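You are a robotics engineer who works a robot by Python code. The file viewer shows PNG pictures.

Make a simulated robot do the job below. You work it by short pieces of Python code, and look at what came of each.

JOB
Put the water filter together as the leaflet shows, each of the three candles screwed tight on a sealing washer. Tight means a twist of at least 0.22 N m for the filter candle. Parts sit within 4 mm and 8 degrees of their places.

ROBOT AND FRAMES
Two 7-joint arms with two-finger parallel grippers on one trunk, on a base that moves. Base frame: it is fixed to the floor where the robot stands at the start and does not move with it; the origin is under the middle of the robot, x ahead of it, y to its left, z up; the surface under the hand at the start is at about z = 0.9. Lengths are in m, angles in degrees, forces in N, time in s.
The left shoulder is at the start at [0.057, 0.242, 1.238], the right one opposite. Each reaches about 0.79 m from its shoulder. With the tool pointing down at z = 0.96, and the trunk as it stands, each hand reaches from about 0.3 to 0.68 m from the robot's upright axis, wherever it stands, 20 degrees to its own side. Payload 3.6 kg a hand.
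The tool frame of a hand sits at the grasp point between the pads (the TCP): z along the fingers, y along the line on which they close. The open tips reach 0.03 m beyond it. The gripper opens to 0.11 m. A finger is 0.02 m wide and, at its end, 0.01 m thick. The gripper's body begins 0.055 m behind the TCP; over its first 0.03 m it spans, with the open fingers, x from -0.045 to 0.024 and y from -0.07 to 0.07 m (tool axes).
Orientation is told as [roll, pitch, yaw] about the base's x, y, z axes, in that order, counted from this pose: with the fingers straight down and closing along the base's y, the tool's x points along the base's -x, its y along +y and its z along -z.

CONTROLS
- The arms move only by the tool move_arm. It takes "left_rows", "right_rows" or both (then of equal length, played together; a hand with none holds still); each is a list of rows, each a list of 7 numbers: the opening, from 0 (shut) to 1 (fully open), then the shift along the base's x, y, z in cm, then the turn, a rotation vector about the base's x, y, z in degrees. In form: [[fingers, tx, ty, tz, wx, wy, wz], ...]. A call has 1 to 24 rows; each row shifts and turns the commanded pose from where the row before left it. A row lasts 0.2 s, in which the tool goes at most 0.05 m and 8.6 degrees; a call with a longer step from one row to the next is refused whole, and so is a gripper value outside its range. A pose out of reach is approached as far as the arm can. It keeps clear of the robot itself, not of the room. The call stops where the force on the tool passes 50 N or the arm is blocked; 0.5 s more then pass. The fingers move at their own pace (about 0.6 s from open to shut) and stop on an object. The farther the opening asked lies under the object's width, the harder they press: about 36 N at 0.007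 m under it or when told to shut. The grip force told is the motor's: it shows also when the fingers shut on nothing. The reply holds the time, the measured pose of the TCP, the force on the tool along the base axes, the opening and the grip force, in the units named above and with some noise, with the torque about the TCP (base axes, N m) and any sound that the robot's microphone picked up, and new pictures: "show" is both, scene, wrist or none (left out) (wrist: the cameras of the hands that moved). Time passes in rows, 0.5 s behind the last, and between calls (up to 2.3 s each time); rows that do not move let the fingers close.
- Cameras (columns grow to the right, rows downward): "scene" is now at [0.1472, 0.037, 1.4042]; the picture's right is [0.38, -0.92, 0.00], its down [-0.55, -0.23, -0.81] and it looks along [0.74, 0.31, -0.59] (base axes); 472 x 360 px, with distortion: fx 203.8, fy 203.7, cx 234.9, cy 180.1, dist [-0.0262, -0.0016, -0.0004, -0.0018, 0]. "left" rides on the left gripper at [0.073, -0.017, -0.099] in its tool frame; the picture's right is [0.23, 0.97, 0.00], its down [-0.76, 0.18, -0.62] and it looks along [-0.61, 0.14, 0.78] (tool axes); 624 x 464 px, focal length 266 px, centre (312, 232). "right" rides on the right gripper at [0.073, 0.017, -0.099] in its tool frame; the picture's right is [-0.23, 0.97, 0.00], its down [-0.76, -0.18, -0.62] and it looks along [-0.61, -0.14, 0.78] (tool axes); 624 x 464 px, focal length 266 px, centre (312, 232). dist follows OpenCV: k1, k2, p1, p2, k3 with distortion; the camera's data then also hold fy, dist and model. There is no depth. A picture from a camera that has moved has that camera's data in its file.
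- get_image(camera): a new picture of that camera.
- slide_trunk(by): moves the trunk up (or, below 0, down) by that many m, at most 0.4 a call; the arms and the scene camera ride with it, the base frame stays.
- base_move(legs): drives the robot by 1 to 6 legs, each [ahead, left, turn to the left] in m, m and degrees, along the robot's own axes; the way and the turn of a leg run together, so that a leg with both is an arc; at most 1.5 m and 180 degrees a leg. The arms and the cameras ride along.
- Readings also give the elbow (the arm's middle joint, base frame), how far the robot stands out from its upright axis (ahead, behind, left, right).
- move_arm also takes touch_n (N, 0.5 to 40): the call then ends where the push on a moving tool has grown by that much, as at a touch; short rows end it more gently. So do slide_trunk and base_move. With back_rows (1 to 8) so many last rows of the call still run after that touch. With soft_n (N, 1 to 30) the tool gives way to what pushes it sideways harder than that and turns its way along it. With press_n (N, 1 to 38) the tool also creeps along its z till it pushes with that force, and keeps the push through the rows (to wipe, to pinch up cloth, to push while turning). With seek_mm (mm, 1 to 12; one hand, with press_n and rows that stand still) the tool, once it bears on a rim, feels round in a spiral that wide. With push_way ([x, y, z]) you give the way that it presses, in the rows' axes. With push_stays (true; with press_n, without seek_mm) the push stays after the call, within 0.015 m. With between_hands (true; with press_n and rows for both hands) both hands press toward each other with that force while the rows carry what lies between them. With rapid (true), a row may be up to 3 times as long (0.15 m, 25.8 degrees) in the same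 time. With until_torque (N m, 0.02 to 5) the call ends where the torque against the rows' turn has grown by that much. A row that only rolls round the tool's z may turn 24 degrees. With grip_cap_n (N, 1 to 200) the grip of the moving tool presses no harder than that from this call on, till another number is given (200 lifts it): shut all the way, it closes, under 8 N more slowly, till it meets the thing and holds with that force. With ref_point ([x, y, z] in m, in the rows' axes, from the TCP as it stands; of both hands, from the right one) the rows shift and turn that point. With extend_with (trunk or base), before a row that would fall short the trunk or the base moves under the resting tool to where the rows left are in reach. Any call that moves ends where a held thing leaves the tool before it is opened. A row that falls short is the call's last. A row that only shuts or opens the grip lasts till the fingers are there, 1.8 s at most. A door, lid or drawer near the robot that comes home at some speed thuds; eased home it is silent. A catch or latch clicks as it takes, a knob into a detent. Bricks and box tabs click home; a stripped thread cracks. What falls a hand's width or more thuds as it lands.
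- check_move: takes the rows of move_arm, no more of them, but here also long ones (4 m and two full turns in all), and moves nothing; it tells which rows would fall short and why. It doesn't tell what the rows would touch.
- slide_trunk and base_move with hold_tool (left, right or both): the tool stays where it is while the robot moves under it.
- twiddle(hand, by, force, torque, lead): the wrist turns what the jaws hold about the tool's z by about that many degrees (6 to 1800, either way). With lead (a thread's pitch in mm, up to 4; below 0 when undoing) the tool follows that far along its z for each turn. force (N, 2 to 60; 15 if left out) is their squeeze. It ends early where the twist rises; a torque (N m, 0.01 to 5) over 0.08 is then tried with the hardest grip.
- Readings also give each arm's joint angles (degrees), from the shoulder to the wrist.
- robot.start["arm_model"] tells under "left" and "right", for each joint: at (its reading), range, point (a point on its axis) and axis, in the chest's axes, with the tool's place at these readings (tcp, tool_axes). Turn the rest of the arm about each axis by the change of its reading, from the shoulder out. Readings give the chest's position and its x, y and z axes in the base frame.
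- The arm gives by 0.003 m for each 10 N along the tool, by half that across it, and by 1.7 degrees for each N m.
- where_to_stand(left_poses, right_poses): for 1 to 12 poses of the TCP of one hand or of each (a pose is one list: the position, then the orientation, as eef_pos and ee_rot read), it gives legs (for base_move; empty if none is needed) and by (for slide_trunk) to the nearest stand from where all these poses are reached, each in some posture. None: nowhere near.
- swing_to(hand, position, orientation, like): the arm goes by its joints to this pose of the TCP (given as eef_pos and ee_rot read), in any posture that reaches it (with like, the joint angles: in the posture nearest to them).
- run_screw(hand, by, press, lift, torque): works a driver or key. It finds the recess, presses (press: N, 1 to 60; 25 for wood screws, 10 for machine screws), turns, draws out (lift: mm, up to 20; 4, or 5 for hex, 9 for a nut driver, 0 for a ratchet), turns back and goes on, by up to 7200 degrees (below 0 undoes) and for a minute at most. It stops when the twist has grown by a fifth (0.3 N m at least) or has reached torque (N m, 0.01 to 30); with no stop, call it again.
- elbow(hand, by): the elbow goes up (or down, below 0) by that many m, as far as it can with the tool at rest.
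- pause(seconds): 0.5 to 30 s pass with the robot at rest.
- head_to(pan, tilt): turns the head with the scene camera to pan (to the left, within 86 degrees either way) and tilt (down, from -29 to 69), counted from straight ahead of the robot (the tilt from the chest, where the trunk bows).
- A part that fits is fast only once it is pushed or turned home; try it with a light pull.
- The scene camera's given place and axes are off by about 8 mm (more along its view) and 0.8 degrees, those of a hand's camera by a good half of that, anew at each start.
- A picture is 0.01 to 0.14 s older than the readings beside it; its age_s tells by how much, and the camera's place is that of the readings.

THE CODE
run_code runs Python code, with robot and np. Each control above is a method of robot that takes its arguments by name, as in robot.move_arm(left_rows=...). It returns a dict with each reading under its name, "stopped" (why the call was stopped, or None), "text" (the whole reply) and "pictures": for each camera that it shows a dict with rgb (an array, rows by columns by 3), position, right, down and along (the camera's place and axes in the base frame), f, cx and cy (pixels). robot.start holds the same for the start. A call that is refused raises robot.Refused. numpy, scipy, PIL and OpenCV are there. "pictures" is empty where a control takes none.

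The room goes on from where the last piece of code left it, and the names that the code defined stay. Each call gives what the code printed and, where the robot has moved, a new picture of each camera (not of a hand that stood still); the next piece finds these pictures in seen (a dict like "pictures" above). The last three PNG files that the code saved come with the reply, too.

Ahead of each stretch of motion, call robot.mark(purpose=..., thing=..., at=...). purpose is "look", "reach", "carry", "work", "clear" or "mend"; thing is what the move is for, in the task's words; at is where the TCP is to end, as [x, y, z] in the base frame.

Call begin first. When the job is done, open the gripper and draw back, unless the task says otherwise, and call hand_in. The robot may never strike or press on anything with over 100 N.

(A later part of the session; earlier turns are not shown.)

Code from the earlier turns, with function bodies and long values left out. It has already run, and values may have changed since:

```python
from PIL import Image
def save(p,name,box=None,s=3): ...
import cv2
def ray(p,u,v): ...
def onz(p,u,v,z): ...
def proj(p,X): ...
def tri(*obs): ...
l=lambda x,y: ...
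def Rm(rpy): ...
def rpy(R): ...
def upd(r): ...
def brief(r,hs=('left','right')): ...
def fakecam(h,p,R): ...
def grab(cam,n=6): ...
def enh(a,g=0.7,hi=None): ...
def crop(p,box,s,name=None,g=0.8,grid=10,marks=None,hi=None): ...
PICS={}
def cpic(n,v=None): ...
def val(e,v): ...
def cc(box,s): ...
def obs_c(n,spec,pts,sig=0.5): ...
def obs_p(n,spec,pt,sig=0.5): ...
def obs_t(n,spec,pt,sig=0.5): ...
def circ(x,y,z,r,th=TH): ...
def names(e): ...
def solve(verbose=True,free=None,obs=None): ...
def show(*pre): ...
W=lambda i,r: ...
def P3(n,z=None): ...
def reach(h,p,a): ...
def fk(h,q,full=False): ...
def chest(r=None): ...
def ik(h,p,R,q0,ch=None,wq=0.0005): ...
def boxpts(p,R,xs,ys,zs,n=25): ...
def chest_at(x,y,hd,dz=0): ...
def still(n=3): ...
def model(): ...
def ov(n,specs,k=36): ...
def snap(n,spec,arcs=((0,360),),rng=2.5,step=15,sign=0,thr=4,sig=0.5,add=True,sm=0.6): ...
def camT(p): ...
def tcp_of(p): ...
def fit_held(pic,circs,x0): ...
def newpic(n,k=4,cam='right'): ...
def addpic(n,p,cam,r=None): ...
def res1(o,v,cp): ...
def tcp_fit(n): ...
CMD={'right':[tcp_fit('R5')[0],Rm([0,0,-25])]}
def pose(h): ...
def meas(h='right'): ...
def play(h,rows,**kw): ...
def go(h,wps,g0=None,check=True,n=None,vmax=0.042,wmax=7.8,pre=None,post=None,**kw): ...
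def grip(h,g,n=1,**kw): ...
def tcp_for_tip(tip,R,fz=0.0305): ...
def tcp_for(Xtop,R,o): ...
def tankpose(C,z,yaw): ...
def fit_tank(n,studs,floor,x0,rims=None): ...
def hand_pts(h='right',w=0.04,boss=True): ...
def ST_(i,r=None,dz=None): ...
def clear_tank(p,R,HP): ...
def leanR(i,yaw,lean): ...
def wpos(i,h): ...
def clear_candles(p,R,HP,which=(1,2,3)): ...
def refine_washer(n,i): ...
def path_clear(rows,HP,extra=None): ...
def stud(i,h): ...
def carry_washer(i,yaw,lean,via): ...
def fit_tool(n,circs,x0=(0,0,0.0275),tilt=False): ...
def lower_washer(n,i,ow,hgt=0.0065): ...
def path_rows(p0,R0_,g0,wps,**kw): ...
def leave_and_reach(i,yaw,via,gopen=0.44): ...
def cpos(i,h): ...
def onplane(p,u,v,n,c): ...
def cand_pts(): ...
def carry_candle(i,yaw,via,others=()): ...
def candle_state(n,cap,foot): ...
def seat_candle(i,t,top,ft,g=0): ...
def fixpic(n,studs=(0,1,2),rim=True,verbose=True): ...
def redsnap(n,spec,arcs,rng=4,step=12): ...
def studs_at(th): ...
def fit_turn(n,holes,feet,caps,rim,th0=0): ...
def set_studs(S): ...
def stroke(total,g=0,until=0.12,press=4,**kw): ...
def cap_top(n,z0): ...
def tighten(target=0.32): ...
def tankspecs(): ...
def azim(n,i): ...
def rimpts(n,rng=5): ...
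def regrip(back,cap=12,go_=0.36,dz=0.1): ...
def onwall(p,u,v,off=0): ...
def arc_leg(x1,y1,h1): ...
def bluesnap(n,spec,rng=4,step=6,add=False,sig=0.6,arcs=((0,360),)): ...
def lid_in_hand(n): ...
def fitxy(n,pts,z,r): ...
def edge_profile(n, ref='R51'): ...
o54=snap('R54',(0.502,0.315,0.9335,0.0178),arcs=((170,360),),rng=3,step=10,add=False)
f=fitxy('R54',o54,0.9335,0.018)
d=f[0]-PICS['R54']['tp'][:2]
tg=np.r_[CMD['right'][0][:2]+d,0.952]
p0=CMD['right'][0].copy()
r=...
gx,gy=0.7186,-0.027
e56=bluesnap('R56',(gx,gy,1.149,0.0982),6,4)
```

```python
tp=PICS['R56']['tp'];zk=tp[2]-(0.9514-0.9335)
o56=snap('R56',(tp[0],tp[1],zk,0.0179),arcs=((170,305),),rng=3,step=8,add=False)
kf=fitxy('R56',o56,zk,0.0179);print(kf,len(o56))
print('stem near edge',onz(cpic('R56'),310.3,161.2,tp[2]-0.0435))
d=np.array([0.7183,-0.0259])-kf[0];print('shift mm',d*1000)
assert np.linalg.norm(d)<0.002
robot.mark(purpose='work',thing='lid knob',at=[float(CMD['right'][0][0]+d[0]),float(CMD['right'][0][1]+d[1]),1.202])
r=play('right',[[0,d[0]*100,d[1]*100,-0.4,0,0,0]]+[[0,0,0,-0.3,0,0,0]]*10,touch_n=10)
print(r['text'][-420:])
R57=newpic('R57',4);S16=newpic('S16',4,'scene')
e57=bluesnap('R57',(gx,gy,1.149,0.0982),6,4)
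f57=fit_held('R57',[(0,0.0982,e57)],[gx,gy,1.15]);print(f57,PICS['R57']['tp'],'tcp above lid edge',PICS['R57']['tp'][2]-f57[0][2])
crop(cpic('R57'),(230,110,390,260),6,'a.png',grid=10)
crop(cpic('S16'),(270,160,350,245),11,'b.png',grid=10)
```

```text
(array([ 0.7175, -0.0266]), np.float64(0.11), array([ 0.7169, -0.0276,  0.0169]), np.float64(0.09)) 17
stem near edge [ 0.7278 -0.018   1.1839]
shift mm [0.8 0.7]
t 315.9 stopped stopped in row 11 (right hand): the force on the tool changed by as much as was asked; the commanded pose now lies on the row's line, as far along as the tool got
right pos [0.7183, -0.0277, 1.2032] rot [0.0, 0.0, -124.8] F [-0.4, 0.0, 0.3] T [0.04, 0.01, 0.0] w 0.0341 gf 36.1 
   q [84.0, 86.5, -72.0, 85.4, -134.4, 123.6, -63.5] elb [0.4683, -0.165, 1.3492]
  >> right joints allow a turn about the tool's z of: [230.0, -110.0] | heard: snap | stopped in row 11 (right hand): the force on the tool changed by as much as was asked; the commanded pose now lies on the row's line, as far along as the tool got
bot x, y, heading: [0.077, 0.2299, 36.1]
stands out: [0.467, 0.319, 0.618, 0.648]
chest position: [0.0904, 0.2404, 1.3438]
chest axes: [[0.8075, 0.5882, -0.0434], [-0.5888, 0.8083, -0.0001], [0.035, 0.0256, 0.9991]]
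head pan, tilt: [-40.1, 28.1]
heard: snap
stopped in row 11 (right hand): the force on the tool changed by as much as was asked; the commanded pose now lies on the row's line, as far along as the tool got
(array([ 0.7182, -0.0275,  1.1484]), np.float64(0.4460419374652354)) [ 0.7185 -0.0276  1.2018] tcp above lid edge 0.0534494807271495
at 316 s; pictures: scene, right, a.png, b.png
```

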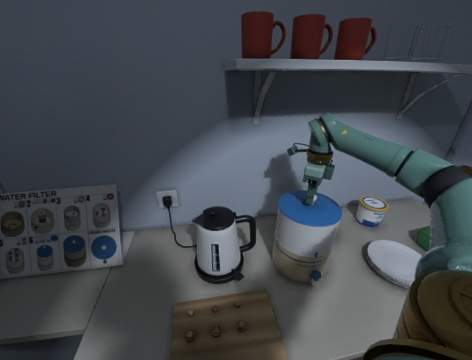

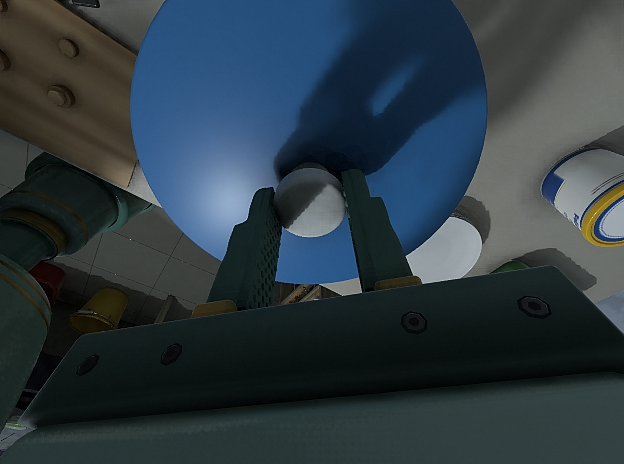

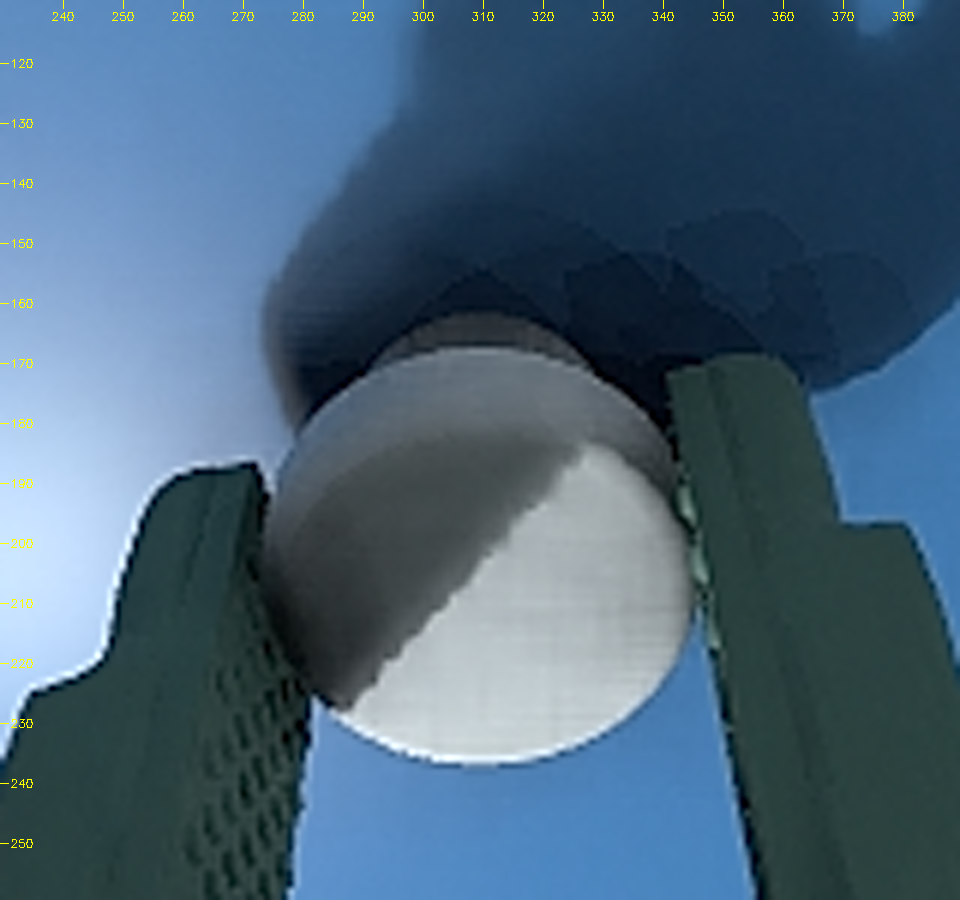

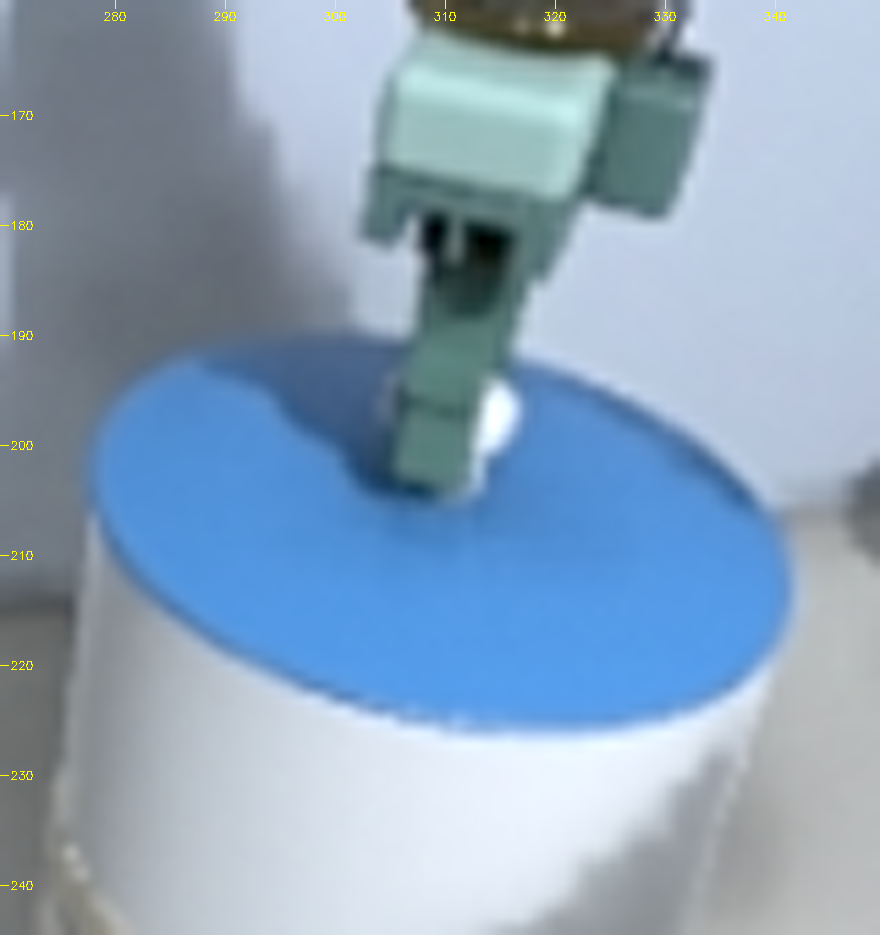

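```python
robot.mark(purpose='clear',thing='lid knob',at=[0.53,-0.17,1.26])
p0=CMD['right'][0].copy()
r=go('right',[([p0[0],p0[1],1.238],[0,0,-125],0.65),([0.66,-0.07,1.26],[0,0,-122],0.85),([0.53,-0.17,1.26],[0,0,-110],1.0)],pre=[[0.55,0,0,0,0,0,0]]*2)
S17=newpic('S17',8,'scene');R58=newpic('R58',4)
s=cpic('S17')
crop(s,(255,170,365,300),8,'a.png',grid=10,marks=ov('S17',[(0.7186,-0.027,1.149,0.0982),(0.7186,-0.027,1.185,0.018)],40))
crop(s,(0,0,472,360),3,'b.png',grid=0)
crop(cpic('R58'),(0,0,624,464),2,'c.png',grid=0)
```

```text
t 318.6 stopped None
right pos [0.5304, -0.1696, 1.261] rot [-0.3, 0.2, -109.9] F [0.8, -0.1, 0.3] T [0.01, 0.02, -0.02] w 0.11 gf 0.1 
   q [87.6, 127.7, -67.7, 113.4, -129.0, 133.9, -95.8] elb [0.2658, -0.2559, 1.3692]
  >> right joints allow a turn about the tool's z of: [290.0, -80.0]
   cmd [ 0.53 -0.17  1.26] meas-cmd mm [0.3 0.2 1.1] deg [0.27 0.25 0.01]
at 319 s; pictures: scene, right, a.png, b.png, c.png
```

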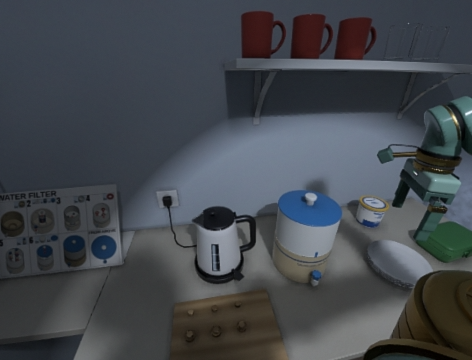

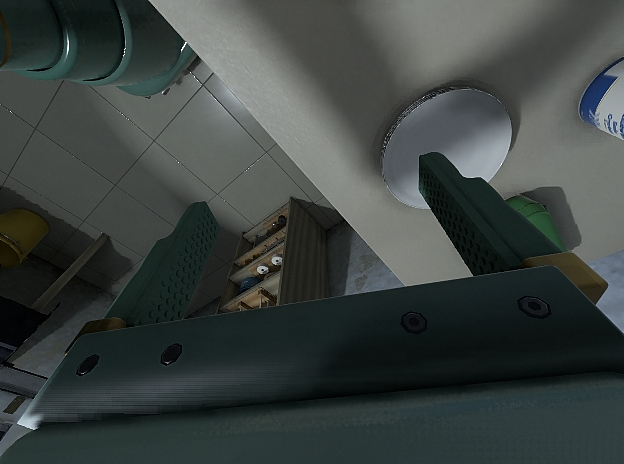

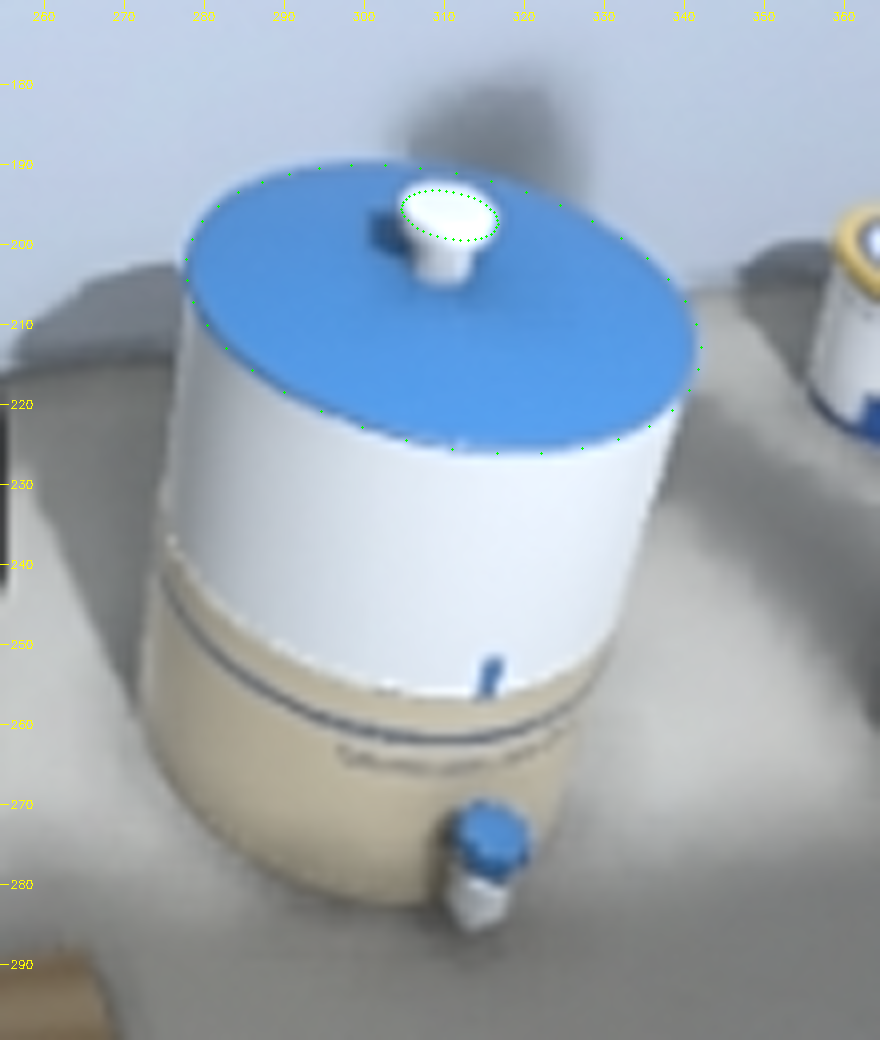

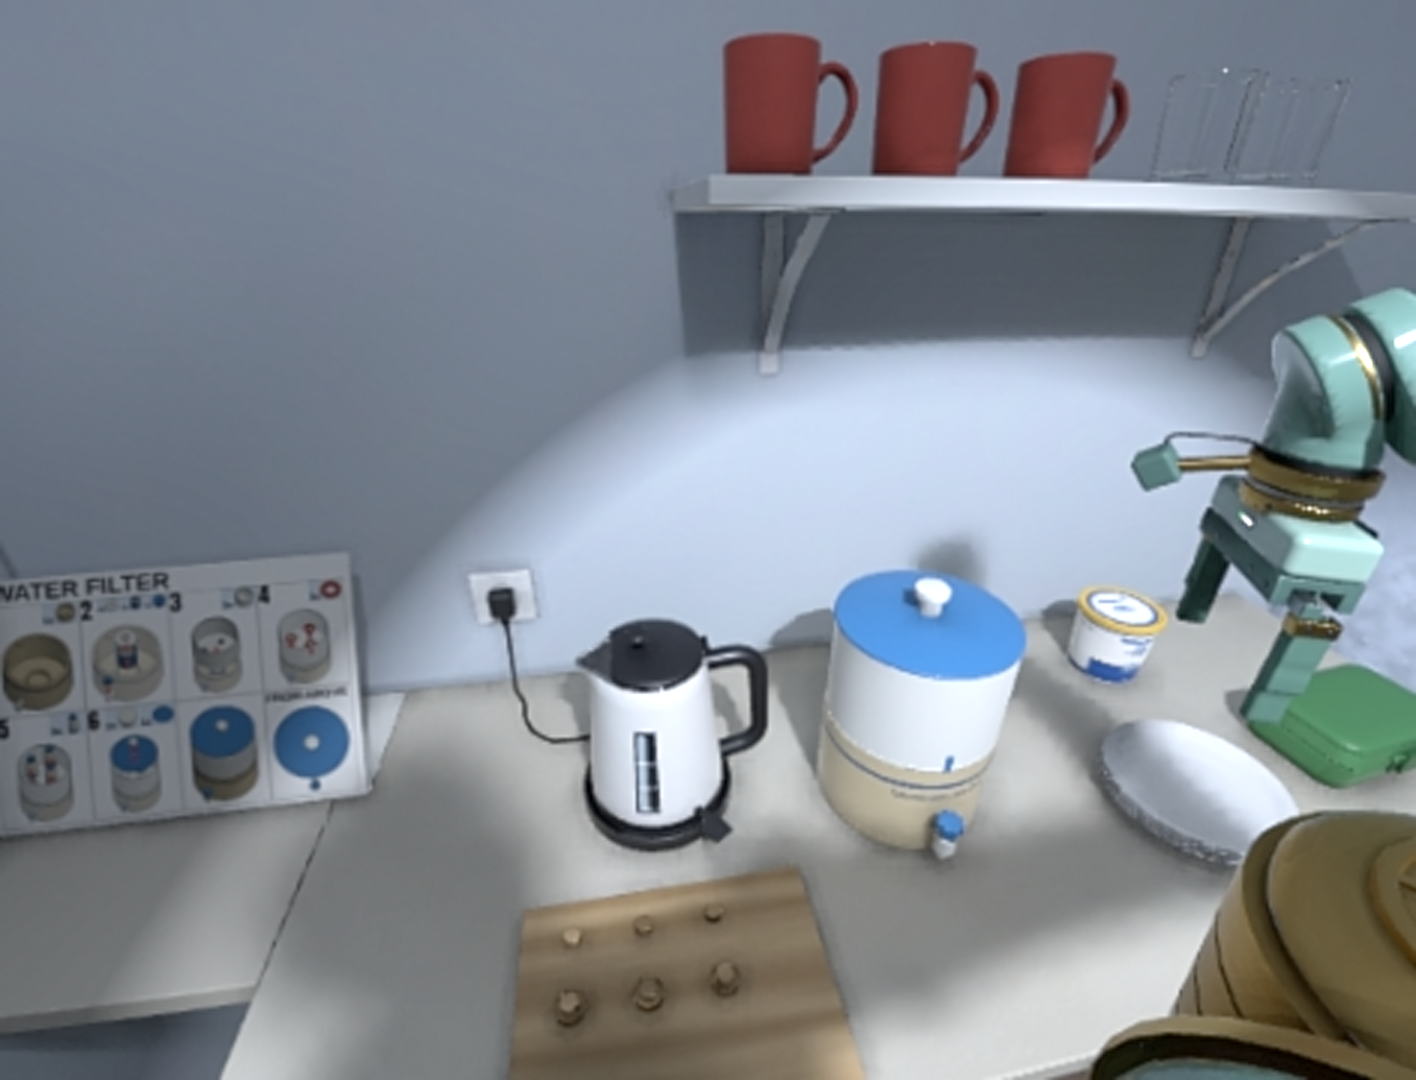

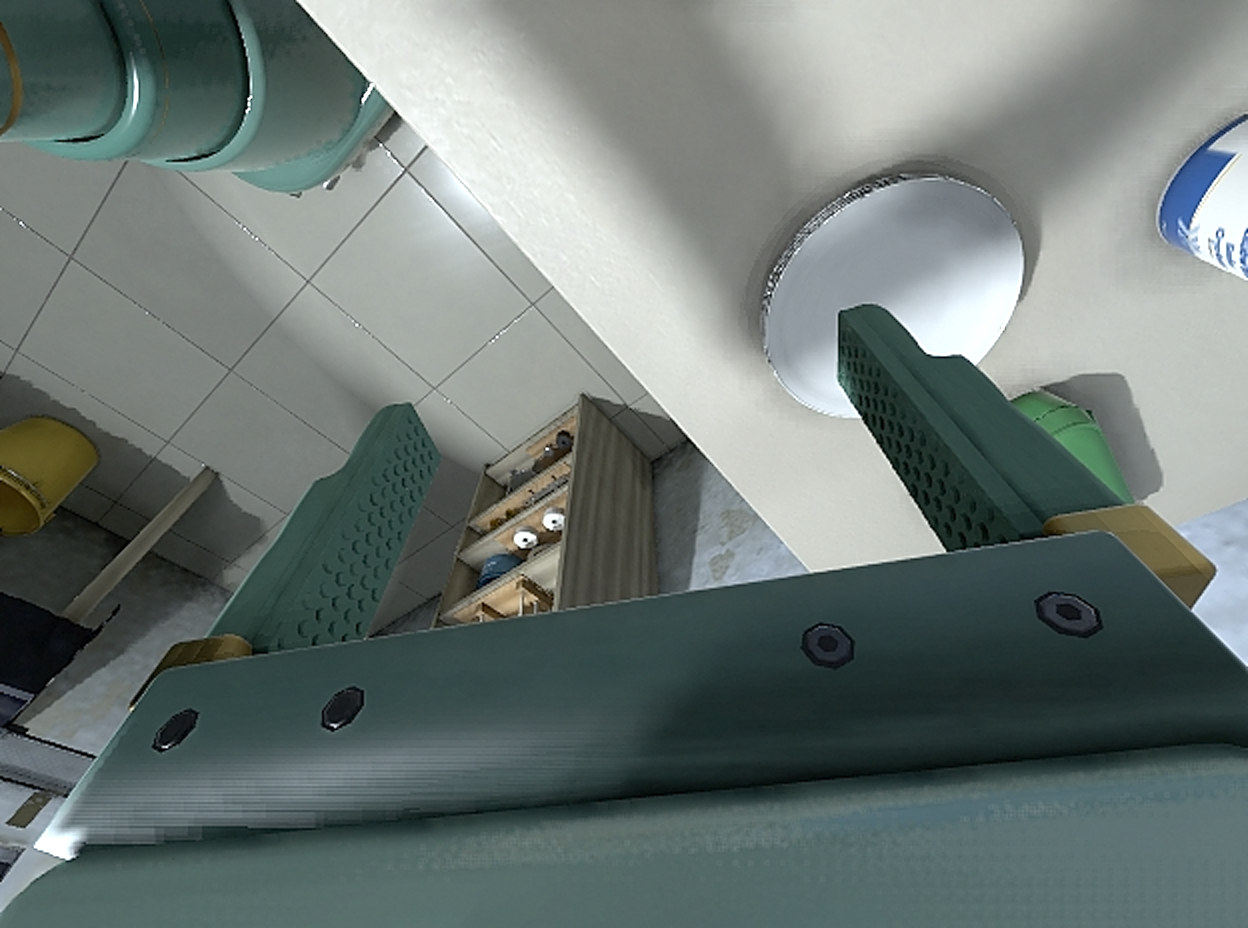

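```python
s=cpic('S17');g=np.array([0.7186,-0.0272])
o,d=ray(s,315.9,254.2);a=d[:2]@d[:2];b=2*d[:2]@(o[:2]-g);c=(o[:2]-g)@(o[:2]-g)-0.096**2
X=o+d*(-b-np.sqrt(b*b-4*a*c))/(2*a);print('mark az',np.degrees(np.arctan2(*(X[:2]-g)[::-1]))%360,X)
T=onz(s,316.2,273.6,0.974);print('tap knob',T,np.degrees(np.arctan2(*(T[:2]-g)[::-1]))%360)
# warp the first scene picture to the counter plane and compare with the last
def top(n,z=0.905):
    p=cpic(n);xs,ys=np.meshgrid(np.linspace(1.05,0.35,350),np.linspace(1.0,-0.8,900),indexing='ij')
    uv=proj(p,np.c_[xs.ravel(),ys.ravel(),np.full(xs.size,z)]).astype(np.float32)
    im=p['rgbf'] if 'rgbf' in p else p['rgb']
    return enh(cv2.remap(im.astype(np.float32),uv[:,0].reshape(xs.shape),uv[:,1].reshape(xs.shape),cv2.INTER_LINEAR),0.8,None)
Image.fromarray(np.vstack([top('S0'),top('S2'),top('S17')])).save('a.png')
```

```text
mark az 182.3839155318427 [ 0.6227 -0.0312  1.036 ]
tap knob [ 0.601 -0.035  0.974] 183.7858394370705
at 319 s; pictures: a.png
```

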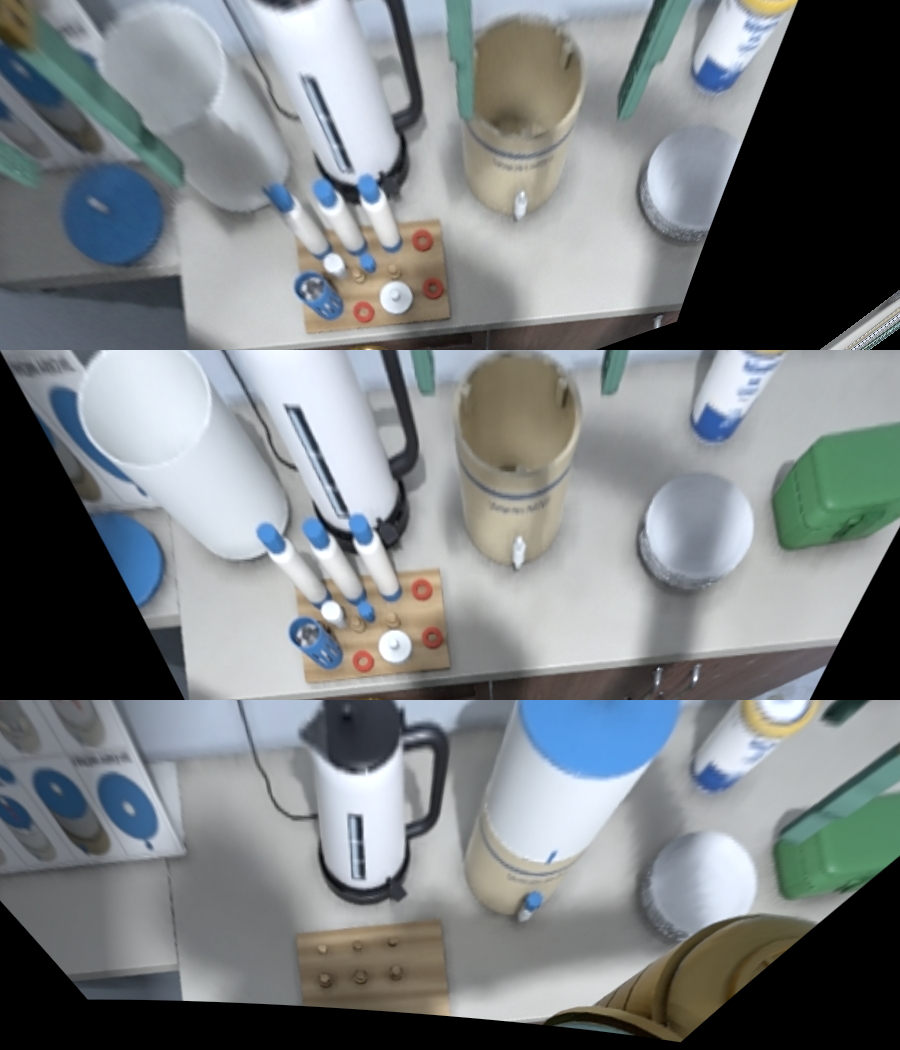

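Request:
hand_in()

```text
Handed in.
```

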